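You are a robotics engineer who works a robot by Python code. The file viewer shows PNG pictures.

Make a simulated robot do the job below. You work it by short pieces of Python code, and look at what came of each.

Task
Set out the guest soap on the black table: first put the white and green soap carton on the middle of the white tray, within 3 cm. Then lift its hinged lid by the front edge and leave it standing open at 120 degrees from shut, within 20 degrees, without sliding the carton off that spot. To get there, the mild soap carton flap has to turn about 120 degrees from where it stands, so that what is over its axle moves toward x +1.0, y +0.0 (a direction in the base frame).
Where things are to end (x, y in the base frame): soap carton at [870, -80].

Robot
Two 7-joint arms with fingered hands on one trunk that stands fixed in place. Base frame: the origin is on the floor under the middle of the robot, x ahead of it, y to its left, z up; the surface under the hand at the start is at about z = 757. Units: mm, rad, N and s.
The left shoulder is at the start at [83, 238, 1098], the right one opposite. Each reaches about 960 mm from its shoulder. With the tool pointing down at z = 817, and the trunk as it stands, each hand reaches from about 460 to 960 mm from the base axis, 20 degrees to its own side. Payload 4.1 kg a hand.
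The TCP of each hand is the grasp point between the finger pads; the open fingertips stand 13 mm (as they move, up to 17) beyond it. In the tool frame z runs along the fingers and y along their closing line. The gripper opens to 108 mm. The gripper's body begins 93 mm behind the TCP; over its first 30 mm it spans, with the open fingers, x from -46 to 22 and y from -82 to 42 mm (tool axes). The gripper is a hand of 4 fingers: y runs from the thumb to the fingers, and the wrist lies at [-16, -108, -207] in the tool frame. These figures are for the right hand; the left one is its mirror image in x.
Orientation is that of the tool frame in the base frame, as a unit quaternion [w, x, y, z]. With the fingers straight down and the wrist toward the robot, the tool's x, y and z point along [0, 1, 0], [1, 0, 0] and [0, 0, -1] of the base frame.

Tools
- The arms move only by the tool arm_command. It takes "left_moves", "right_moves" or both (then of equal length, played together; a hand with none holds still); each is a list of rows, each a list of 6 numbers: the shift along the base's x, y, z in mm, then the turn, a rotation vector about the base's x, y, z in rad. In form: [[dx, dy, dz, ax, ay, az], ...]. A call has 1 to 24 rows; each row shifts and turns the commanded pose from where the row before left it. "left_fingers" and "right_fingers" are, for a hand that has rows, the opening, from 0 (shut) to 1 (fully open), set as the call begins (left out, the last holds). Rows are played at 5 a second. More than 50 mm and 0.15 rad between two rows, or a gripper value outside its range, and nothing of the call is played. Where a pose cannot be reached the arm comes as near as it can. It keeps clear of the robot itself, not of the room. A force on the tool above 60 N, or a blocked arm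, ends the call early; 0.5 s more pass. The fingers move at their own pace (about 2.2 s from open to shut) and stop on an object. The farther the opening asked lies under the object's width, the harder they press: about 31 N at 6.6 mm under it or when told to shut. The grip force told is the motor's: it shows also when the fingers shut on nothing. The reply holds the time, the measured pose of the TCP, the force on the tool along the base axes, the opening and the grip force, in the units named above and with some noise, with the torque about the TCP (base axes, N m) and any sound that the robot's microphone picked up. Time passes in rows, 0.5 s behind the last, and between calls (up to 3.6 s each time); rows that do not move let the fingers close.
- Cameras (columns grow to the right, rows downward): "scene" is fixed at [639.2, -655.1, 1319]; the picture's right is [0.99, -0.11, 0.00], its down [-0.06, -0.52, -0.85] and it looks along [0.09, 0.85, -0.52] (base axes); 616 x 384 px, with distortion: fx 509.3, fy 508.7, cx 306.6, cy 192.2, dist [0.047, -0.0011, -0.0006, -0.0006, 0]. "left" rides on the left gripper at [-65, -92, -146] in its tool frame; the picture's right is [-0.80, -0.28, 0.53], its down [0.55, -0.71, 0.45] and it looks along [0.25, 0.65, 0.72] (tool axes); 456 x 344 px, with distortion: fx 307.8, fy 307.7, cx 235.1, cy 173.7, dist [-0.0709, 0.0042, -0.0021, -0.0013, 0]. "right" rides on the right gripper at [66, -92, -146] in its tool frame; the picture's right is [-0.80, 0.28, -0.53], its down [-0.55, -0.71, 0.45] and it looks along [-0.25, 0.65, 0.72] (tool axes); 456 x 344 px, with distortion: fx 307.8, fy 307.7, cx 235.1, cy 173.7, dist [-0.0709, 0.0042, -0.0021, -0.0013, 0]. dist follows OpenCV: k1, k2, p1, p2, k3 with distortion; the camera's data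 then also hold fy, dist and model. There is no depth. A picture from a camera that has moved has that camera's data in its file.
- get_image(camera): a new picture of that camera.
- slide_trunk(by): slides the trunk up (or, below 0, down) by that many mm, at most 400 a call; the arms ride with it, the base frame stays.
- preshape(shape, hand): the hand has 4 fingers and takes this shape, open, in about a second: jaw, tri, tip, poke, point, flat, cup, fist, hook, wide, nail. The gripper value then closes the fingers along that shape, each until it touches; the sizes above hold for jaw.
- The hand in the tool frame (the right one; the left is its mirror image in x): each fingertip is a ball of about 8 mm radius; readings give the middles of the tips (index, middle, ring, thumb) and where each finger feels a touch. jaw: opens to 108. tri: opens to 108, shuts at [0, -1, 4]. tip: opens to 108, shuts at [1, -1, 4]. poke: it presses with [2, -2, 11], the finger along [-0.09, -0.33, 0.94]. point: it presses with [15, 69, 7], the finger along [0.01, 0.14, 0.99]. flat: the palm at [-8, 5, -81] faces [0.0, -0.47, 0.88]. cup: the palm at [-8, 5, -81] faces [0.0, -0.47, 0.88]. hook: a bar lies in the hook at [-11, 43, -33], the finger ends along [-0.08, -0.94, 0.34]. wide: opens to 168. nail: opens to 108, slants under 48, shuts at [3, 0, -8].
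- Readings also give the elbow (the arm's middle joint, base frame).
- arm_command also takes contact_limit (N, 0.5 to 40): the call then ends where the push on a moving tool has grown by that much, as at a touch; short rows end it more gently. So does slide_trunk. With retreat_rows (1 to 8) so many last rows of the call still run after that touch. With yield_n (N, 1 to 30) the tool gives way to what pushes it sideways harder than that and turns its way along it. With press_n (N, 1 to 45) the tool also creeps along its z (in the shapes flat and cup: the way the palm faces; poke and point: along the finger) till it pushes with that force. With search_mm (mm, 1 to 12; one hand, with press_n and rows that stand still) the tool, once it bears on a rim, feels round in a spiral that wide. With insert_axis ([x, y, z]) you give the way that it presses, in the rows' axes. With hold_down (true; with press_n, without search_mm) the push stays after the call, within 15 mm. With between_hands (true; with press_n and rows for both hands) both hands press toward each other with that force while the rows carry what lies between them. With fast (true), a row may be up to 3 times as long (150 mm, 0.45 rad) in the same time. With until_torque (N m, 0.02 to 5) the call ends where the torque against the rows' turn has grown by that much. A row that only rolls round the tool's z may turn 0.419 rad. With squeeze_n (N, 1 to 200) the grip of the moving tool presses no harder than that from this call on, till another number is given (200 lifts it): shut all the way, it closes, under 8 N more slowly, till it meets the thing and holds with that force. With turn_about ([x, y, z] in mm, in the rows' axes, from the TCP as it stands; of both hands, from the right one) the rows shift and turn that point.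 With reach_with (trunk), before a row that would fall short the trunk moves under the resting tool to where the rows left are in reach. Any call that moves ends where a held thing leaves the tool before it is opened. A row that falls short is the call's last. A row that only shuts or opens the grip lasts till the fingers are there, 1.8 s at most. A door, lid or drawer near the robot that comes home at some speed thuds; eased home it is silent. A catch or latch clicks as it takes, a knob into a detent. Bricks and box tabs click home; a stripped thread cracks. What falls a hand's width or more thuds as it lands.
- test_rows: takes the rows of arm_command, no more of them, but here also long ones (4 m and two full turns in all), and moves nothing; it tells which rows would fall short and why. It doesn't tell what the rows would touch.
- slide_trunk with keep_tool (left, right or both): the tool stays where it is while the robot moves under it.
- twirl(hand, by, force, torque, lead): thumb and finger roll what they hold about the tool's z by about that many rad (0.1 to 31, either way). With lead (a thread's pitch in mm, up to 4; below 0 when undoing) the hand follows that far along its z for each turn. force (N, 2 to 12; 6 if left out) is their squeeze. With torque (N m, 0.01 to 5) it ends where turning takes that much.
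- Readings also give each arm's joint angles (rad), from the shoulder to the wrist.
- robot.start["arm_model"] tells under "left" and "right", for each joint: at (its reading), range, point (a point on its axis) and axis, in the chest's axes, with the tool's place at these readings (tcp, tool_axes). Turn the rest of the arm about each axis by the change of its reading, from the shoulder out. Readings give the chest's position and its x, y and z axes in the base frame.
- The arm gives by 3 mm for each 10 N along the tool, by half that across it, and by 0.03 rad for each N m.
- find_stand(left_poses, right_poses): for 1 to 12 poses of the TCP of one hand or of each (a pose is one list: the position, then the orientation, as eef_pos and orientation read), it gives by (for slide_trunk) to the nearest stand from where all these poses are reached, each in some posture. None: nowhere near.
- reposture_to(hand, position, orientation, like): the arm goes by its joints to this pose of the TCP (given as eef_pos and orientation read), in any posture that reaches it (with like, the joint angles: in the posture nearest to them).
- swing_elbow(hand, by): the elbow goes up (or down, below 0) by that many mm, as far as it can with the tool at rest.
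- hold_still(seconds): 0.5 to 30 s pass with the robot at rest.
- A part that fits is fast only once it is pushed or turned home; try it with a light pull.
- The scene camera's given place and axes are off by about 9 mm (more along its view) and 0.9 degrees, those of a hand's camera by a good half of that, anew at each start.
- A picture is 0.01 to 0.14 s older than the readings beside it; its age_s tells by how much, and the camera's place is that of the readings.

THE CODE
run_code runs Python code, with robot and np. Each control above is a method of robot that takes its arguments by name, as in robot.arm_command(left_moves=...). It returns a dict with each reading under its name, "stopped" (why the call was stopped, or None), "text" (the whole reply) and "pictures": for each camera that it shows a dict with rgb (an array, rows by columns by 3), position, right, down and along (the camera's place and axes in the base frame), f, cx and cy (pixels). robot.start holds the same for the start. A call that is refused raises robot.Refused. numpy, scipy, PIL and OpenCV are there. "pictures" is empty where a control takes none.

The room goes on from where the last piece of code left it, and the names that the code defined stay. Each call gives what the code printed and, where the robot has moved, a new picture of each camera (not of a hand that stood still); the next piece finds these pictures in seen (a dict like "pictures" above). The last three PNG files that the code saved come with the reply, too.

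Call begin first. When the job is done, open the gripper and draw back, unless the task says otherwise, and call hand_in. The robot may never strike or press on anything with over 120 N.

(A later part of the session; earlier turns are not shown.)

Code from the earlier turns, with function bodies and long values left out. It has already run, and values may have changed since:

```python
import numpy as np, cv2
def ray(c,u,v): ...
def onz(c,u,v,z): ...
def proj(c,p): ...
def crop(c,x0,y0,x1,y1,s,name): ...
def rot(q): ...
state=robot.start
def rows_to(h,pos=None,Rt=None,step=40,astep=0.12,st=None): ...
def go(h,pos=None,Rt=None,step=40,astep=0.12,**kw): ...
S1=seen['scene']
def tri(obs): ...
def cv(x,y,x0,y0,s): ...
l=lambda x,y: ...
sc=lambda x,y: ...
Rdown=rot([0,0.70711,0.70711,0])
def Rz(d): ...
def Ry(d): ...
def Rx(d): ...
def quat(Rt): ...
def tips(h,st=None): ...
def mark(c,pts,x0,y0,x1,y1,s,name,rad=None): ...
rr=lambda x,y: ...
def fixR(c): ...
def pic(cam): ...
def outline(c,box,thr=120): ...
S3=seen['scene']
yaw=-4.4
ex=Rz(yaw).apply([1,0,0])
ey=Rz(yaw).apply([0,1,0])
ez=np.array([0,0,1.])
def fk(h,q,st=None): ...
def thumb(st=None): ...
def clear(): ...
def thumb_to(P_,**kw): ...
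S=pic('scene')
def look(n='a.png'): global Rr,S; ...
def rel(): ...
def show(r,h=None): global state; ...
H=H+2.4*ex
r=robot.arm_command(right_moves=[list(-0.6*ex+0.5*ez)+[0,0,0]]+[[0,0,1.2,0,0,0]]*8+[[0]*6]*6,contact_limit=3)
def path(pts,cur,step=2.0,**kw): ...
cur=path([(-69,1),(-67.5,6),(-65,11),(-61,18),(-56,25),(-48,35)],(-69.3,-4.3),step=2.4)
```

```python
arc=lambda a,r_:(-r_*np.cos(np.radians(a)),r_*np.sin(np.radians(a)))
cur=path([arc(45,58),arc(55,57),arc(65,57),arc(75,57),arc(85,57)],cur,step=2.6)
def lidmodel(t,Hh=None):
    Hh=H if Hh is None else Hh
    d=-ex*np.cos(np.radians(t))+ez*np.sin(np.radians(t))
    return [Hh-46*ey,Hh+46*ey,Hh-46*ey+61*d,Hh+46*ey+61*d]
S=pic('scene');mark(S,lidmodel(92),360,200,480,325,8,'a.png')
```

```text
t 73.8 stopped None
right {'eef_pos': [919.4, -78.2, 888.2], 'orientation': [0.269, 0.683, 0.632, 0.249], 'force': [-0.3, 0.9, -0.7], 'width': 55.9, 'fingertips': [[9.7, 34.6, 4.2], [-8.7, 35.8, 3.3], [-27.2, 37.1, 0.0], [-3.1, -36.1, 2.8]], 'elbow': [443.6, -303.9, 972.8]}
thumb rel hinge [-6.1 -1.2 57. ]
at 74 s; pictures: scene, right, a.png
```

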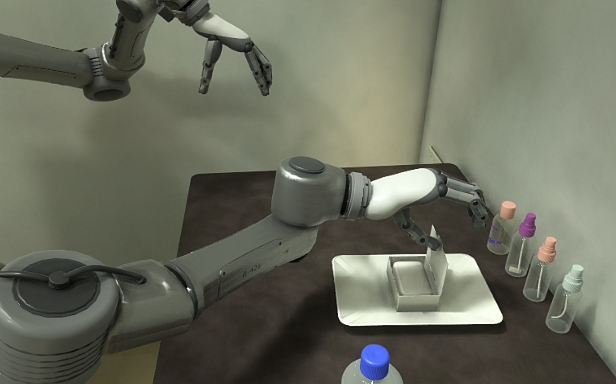

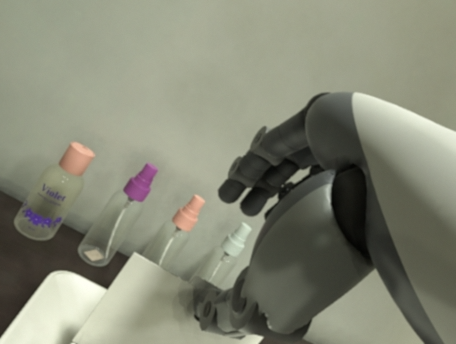

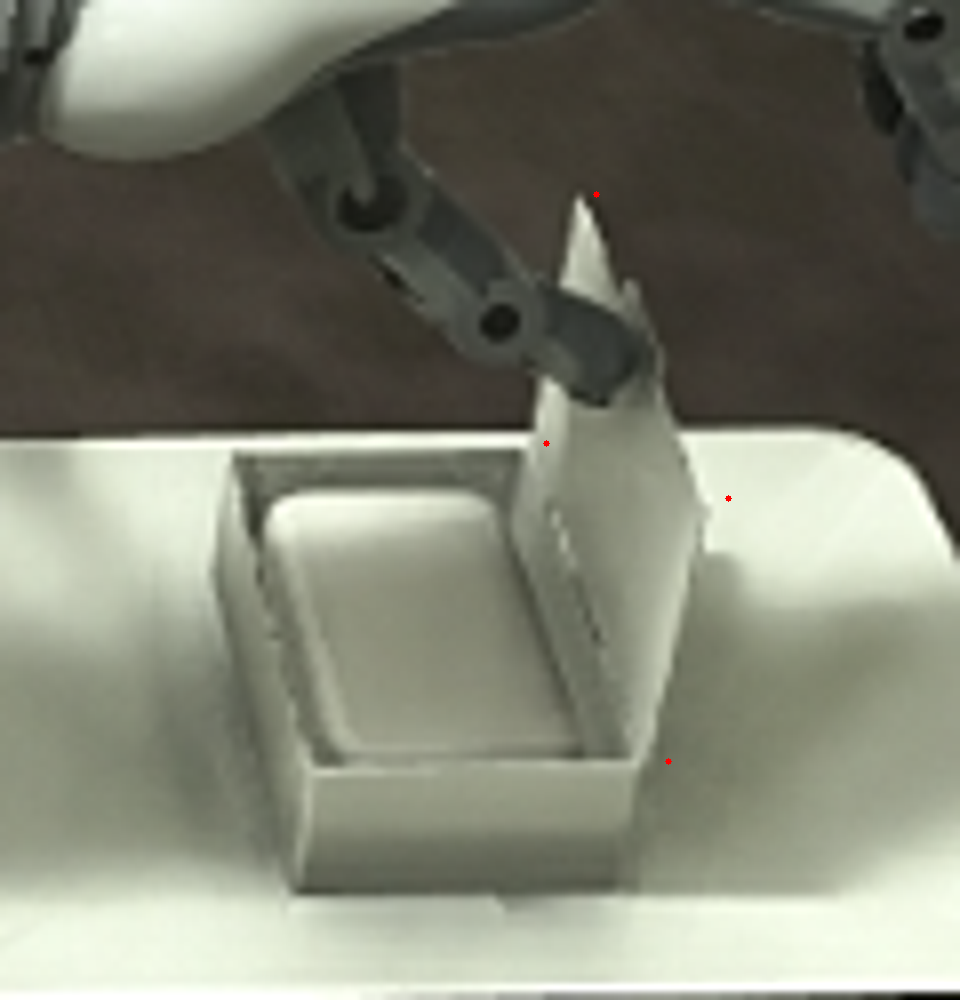

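```python
print([onz(S1,*uv,757).round() for uv in [(498,248),(516,271),(535,294),(559,326)]],tips('right').round())
cur=path([arc(95,57),arc(104,57),arc(113,57)],cur,step=2.0)
r=robot.hold_still(seconds=1.0);show(r,'right')
S=pic('scene');mark(S,lidmodel(120,H-4*ex),370,200,490,325,8,'a.png')
```

```text
[array([1059.,   31.,  757.]), array([1062.,  -33.,  757.]), array([1065.,  -89.,  757.]), array([1067., -157.,  757.])] [[ 948.  -71.  909.]
 [ 947.  -89.  910.]
 [ 944. -107.  913.]
 [ 895.  -79.  862.]]
t 77.3 stopped None
right {'eef_pos': [947.5, -79.9, 884.4], 'orientation': [0.269, 0.683, 0.632, 0.249], 'force': [0.1, 0.2, 0.7], 'width': 55.9, 'fingertips': [[9.7, 34.6, 4.2], [-8.7, 35.8, 3.3], [-27.2, 37.1, 0.0], [-3.1, -36.1, 2.8]], 'elbow': [449.6, -277.5, 979.0]}
thumb rel hinge [22.1 -0.8 53.2]
t 78.3 stopped None
right {'eef_pos': [947.4, -79.9, 884.4], 'orientation': [0.269, 0.683, 0.632, 0.249], 'force': [-0.5, 0.2, -1.1], 'mean force': [-0.13, 0.52, -0.03], 'width': 55.9, 'fingertips': [[9.7, 34.6, 4.2], [-8.7, 35.8, 3.3], [-27.2, 37.1, 0.0], [-3.1, -36.1, 2.8]], 'elbow': [449.6, -277.5, 979.0]}
at 78 s; pictures: scene, right, a.png
```

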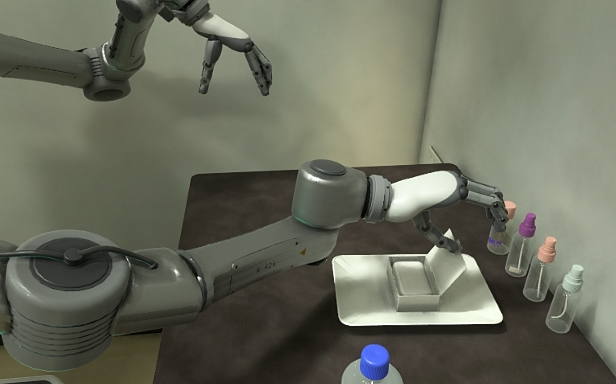

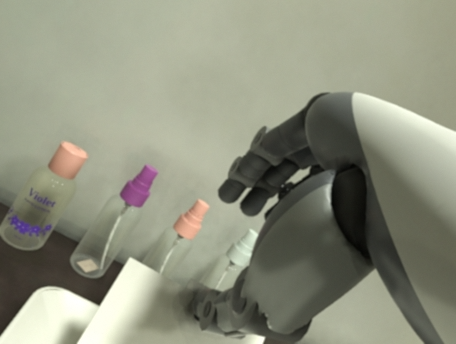

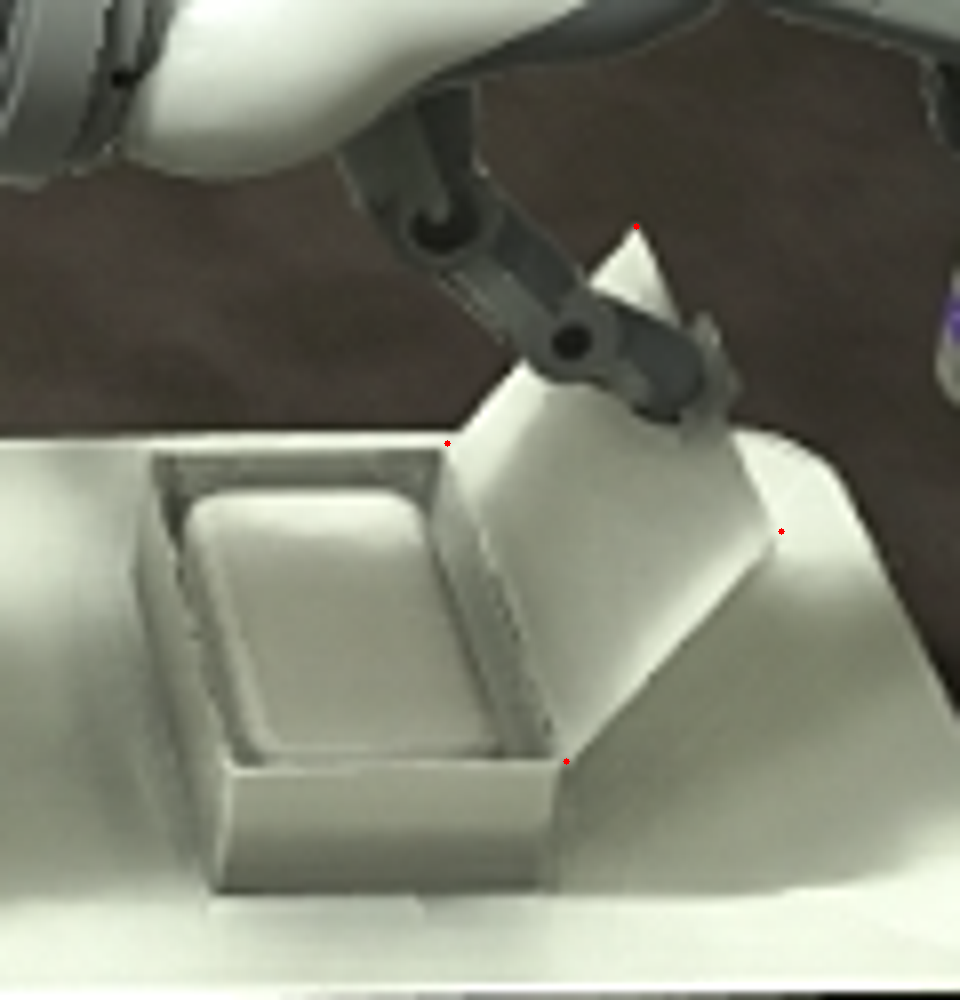

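```python
cur=path([(10,62),(-5,85)],cur,step=4)
r=go('right',[740,-150,980],Rz(yaw)*Ry(-15)*Rdown,step=20,astep=0.06,right_fingers=1.0)
Sx=pic('scene');mark(Sx,lidmodel(120,H-4*ex),370,200,490,325,8,'a.png')
r=robot.hold_still(seconds=10);show(r)
S=pic('scene');mark(S,lidmodel(120,H-4*ex),370,200,490,325,8,'b.png')
Rr=pic('right');mark(fixR(Rr),lidmodel(120),60,80,300,300,4,'c.png')
```

```text
t 80.8 stopped None
right {'eef_pos': [920.5, -76.9, 916.4], 'orientation': [0.269, 0.683, 0.632, 0.249], 'force': [0.1, 0.5, -0.4], 'width': 55.9, 'fingertips': [[9.7, 34.6, 4.2], [-8.7, 35.8, 3.3], [-27.2, 37.1, 0.0], [-3.1, -36.1, 2.8]], 'elbow': [451.0, -306.2, 987.8]}
thumb rel hinge [-5.1  0.1 85.2]
t 83.6 stopped None
right {'eef_pos': [739.9, -152.0, 980.5], 'orientation': [0.098, 0.728, 0.673, 0.087], 'force': [-0.2, 0.0, 0.3], 'width': 107.8, 'fingertips': [[8.8, 62.6, 3.6], [-9.6, 61.6, 4.6], [-27.1, 62.0, 1.0], [-6.8, -60.8, 2.2]], 'elbow': [409.7, -437.3, 1057.5]}
t 93.6 stopped None
left {'eef_pos': [599.2, 330.5, 959.6], 'orientation': [-0.001, 0.708, 0.706, -0.002], 'force': [0.5, -0.4, 0.5], 'mean force': [0.0, 0.04, -0.04], 'width': 108.0, 'fingertips': [[-8.7, 61.2, 3.2], [10.0, 62.1, 3.9], [27.8, 62.2, -0.1], [7.1, -61.0, 2.4]], 'elbow': [299.2, 512.3, 936.0]}
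right {'eef_pos': [739.9, -152.0, 980.5], 'orientation': [0.098, 0.728, 0.673, 0.087], 'force': [0.0, 0.0, 0.7], 'mean force': [-0.07, 0.0, 0.04], 'width': 107.8, 'fingertips': [[8.8, 62.6, 3.6], [-9.6, 61.6, 4.6], [-27.1, 62.0, 1.0], [-6.8, -60.8, 2.2]], 'elbow': [409.7, -437.3, 1057.5]}
at 94 s; pictures: scene, right, a.png, b.png, c.png
```

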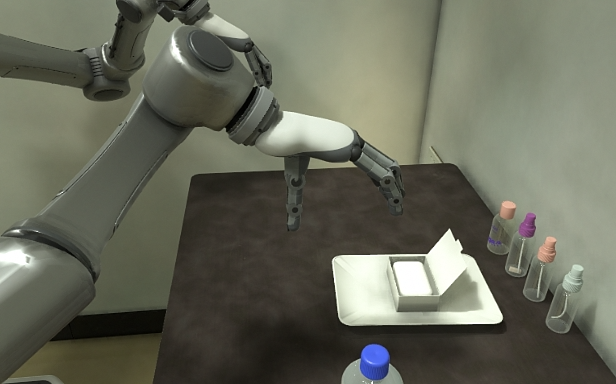

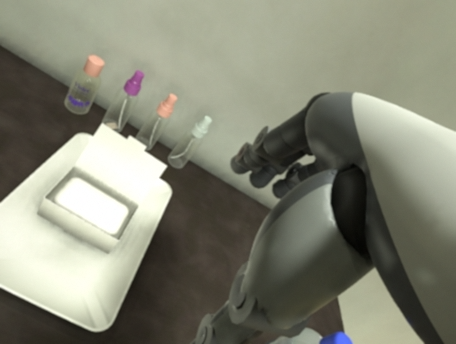

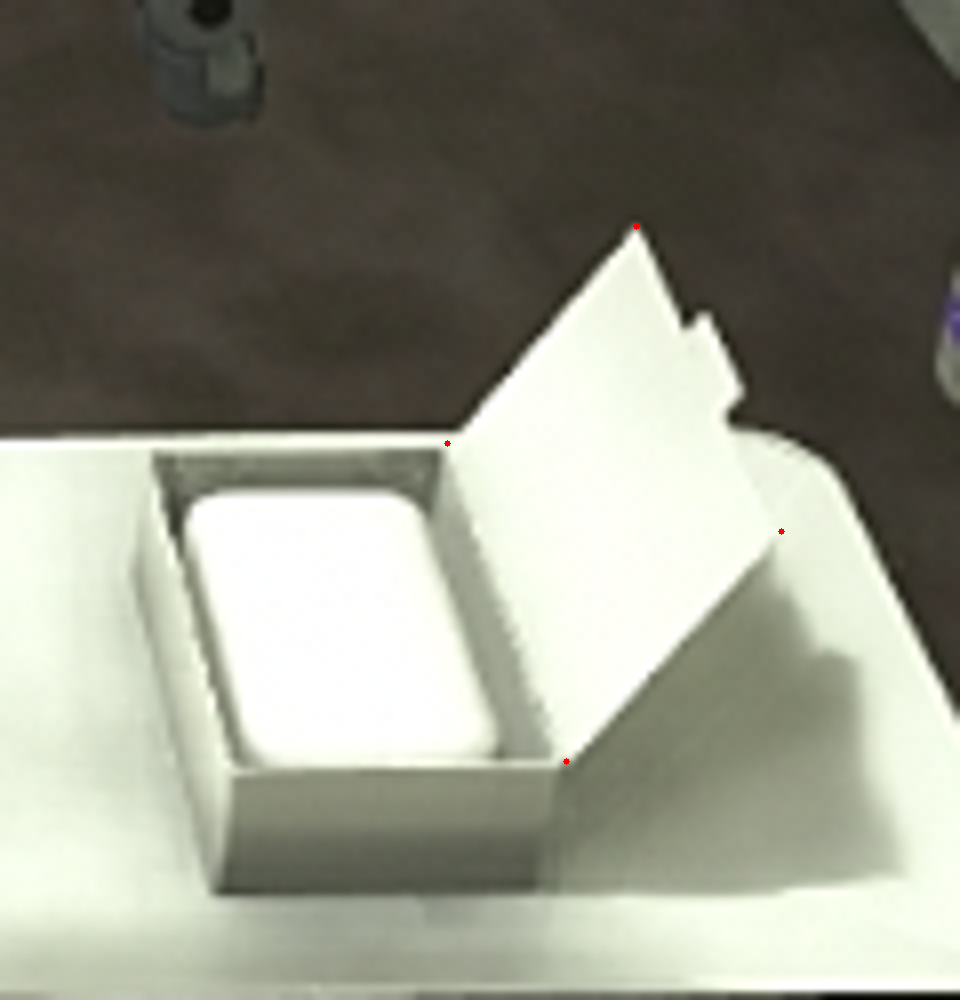

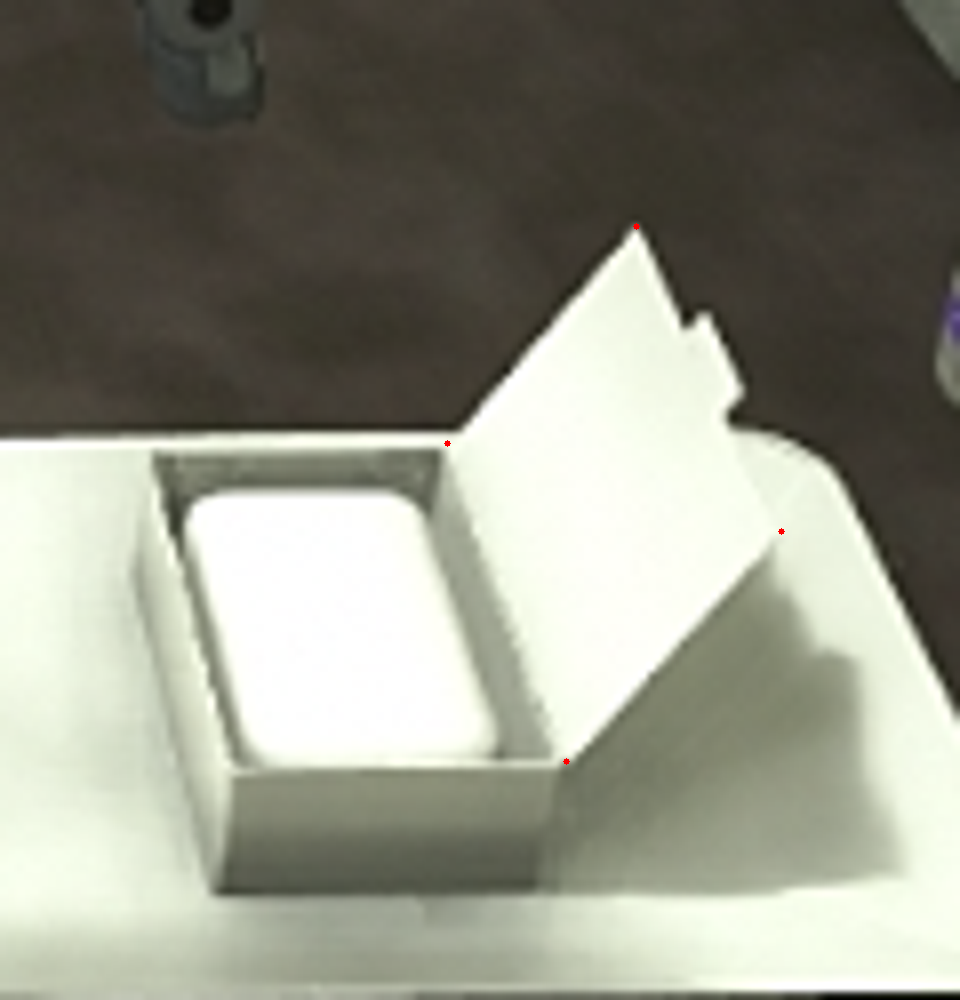

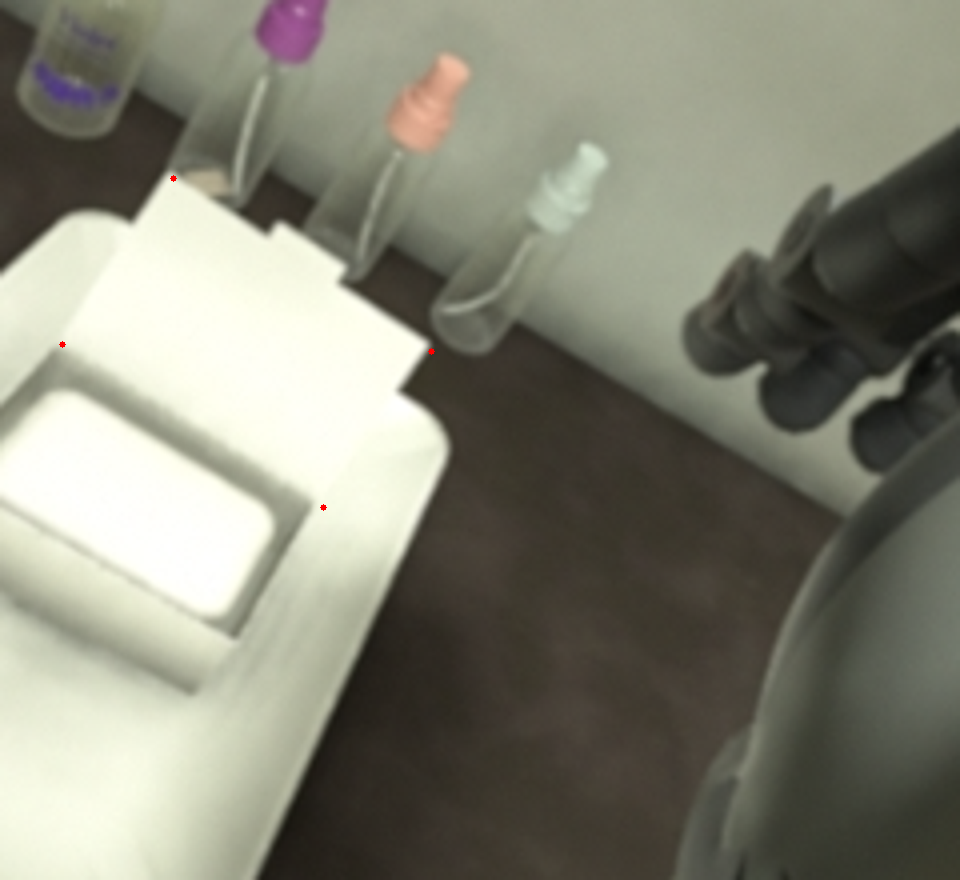

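Request:
hand_in()

```text
Handed in.
```

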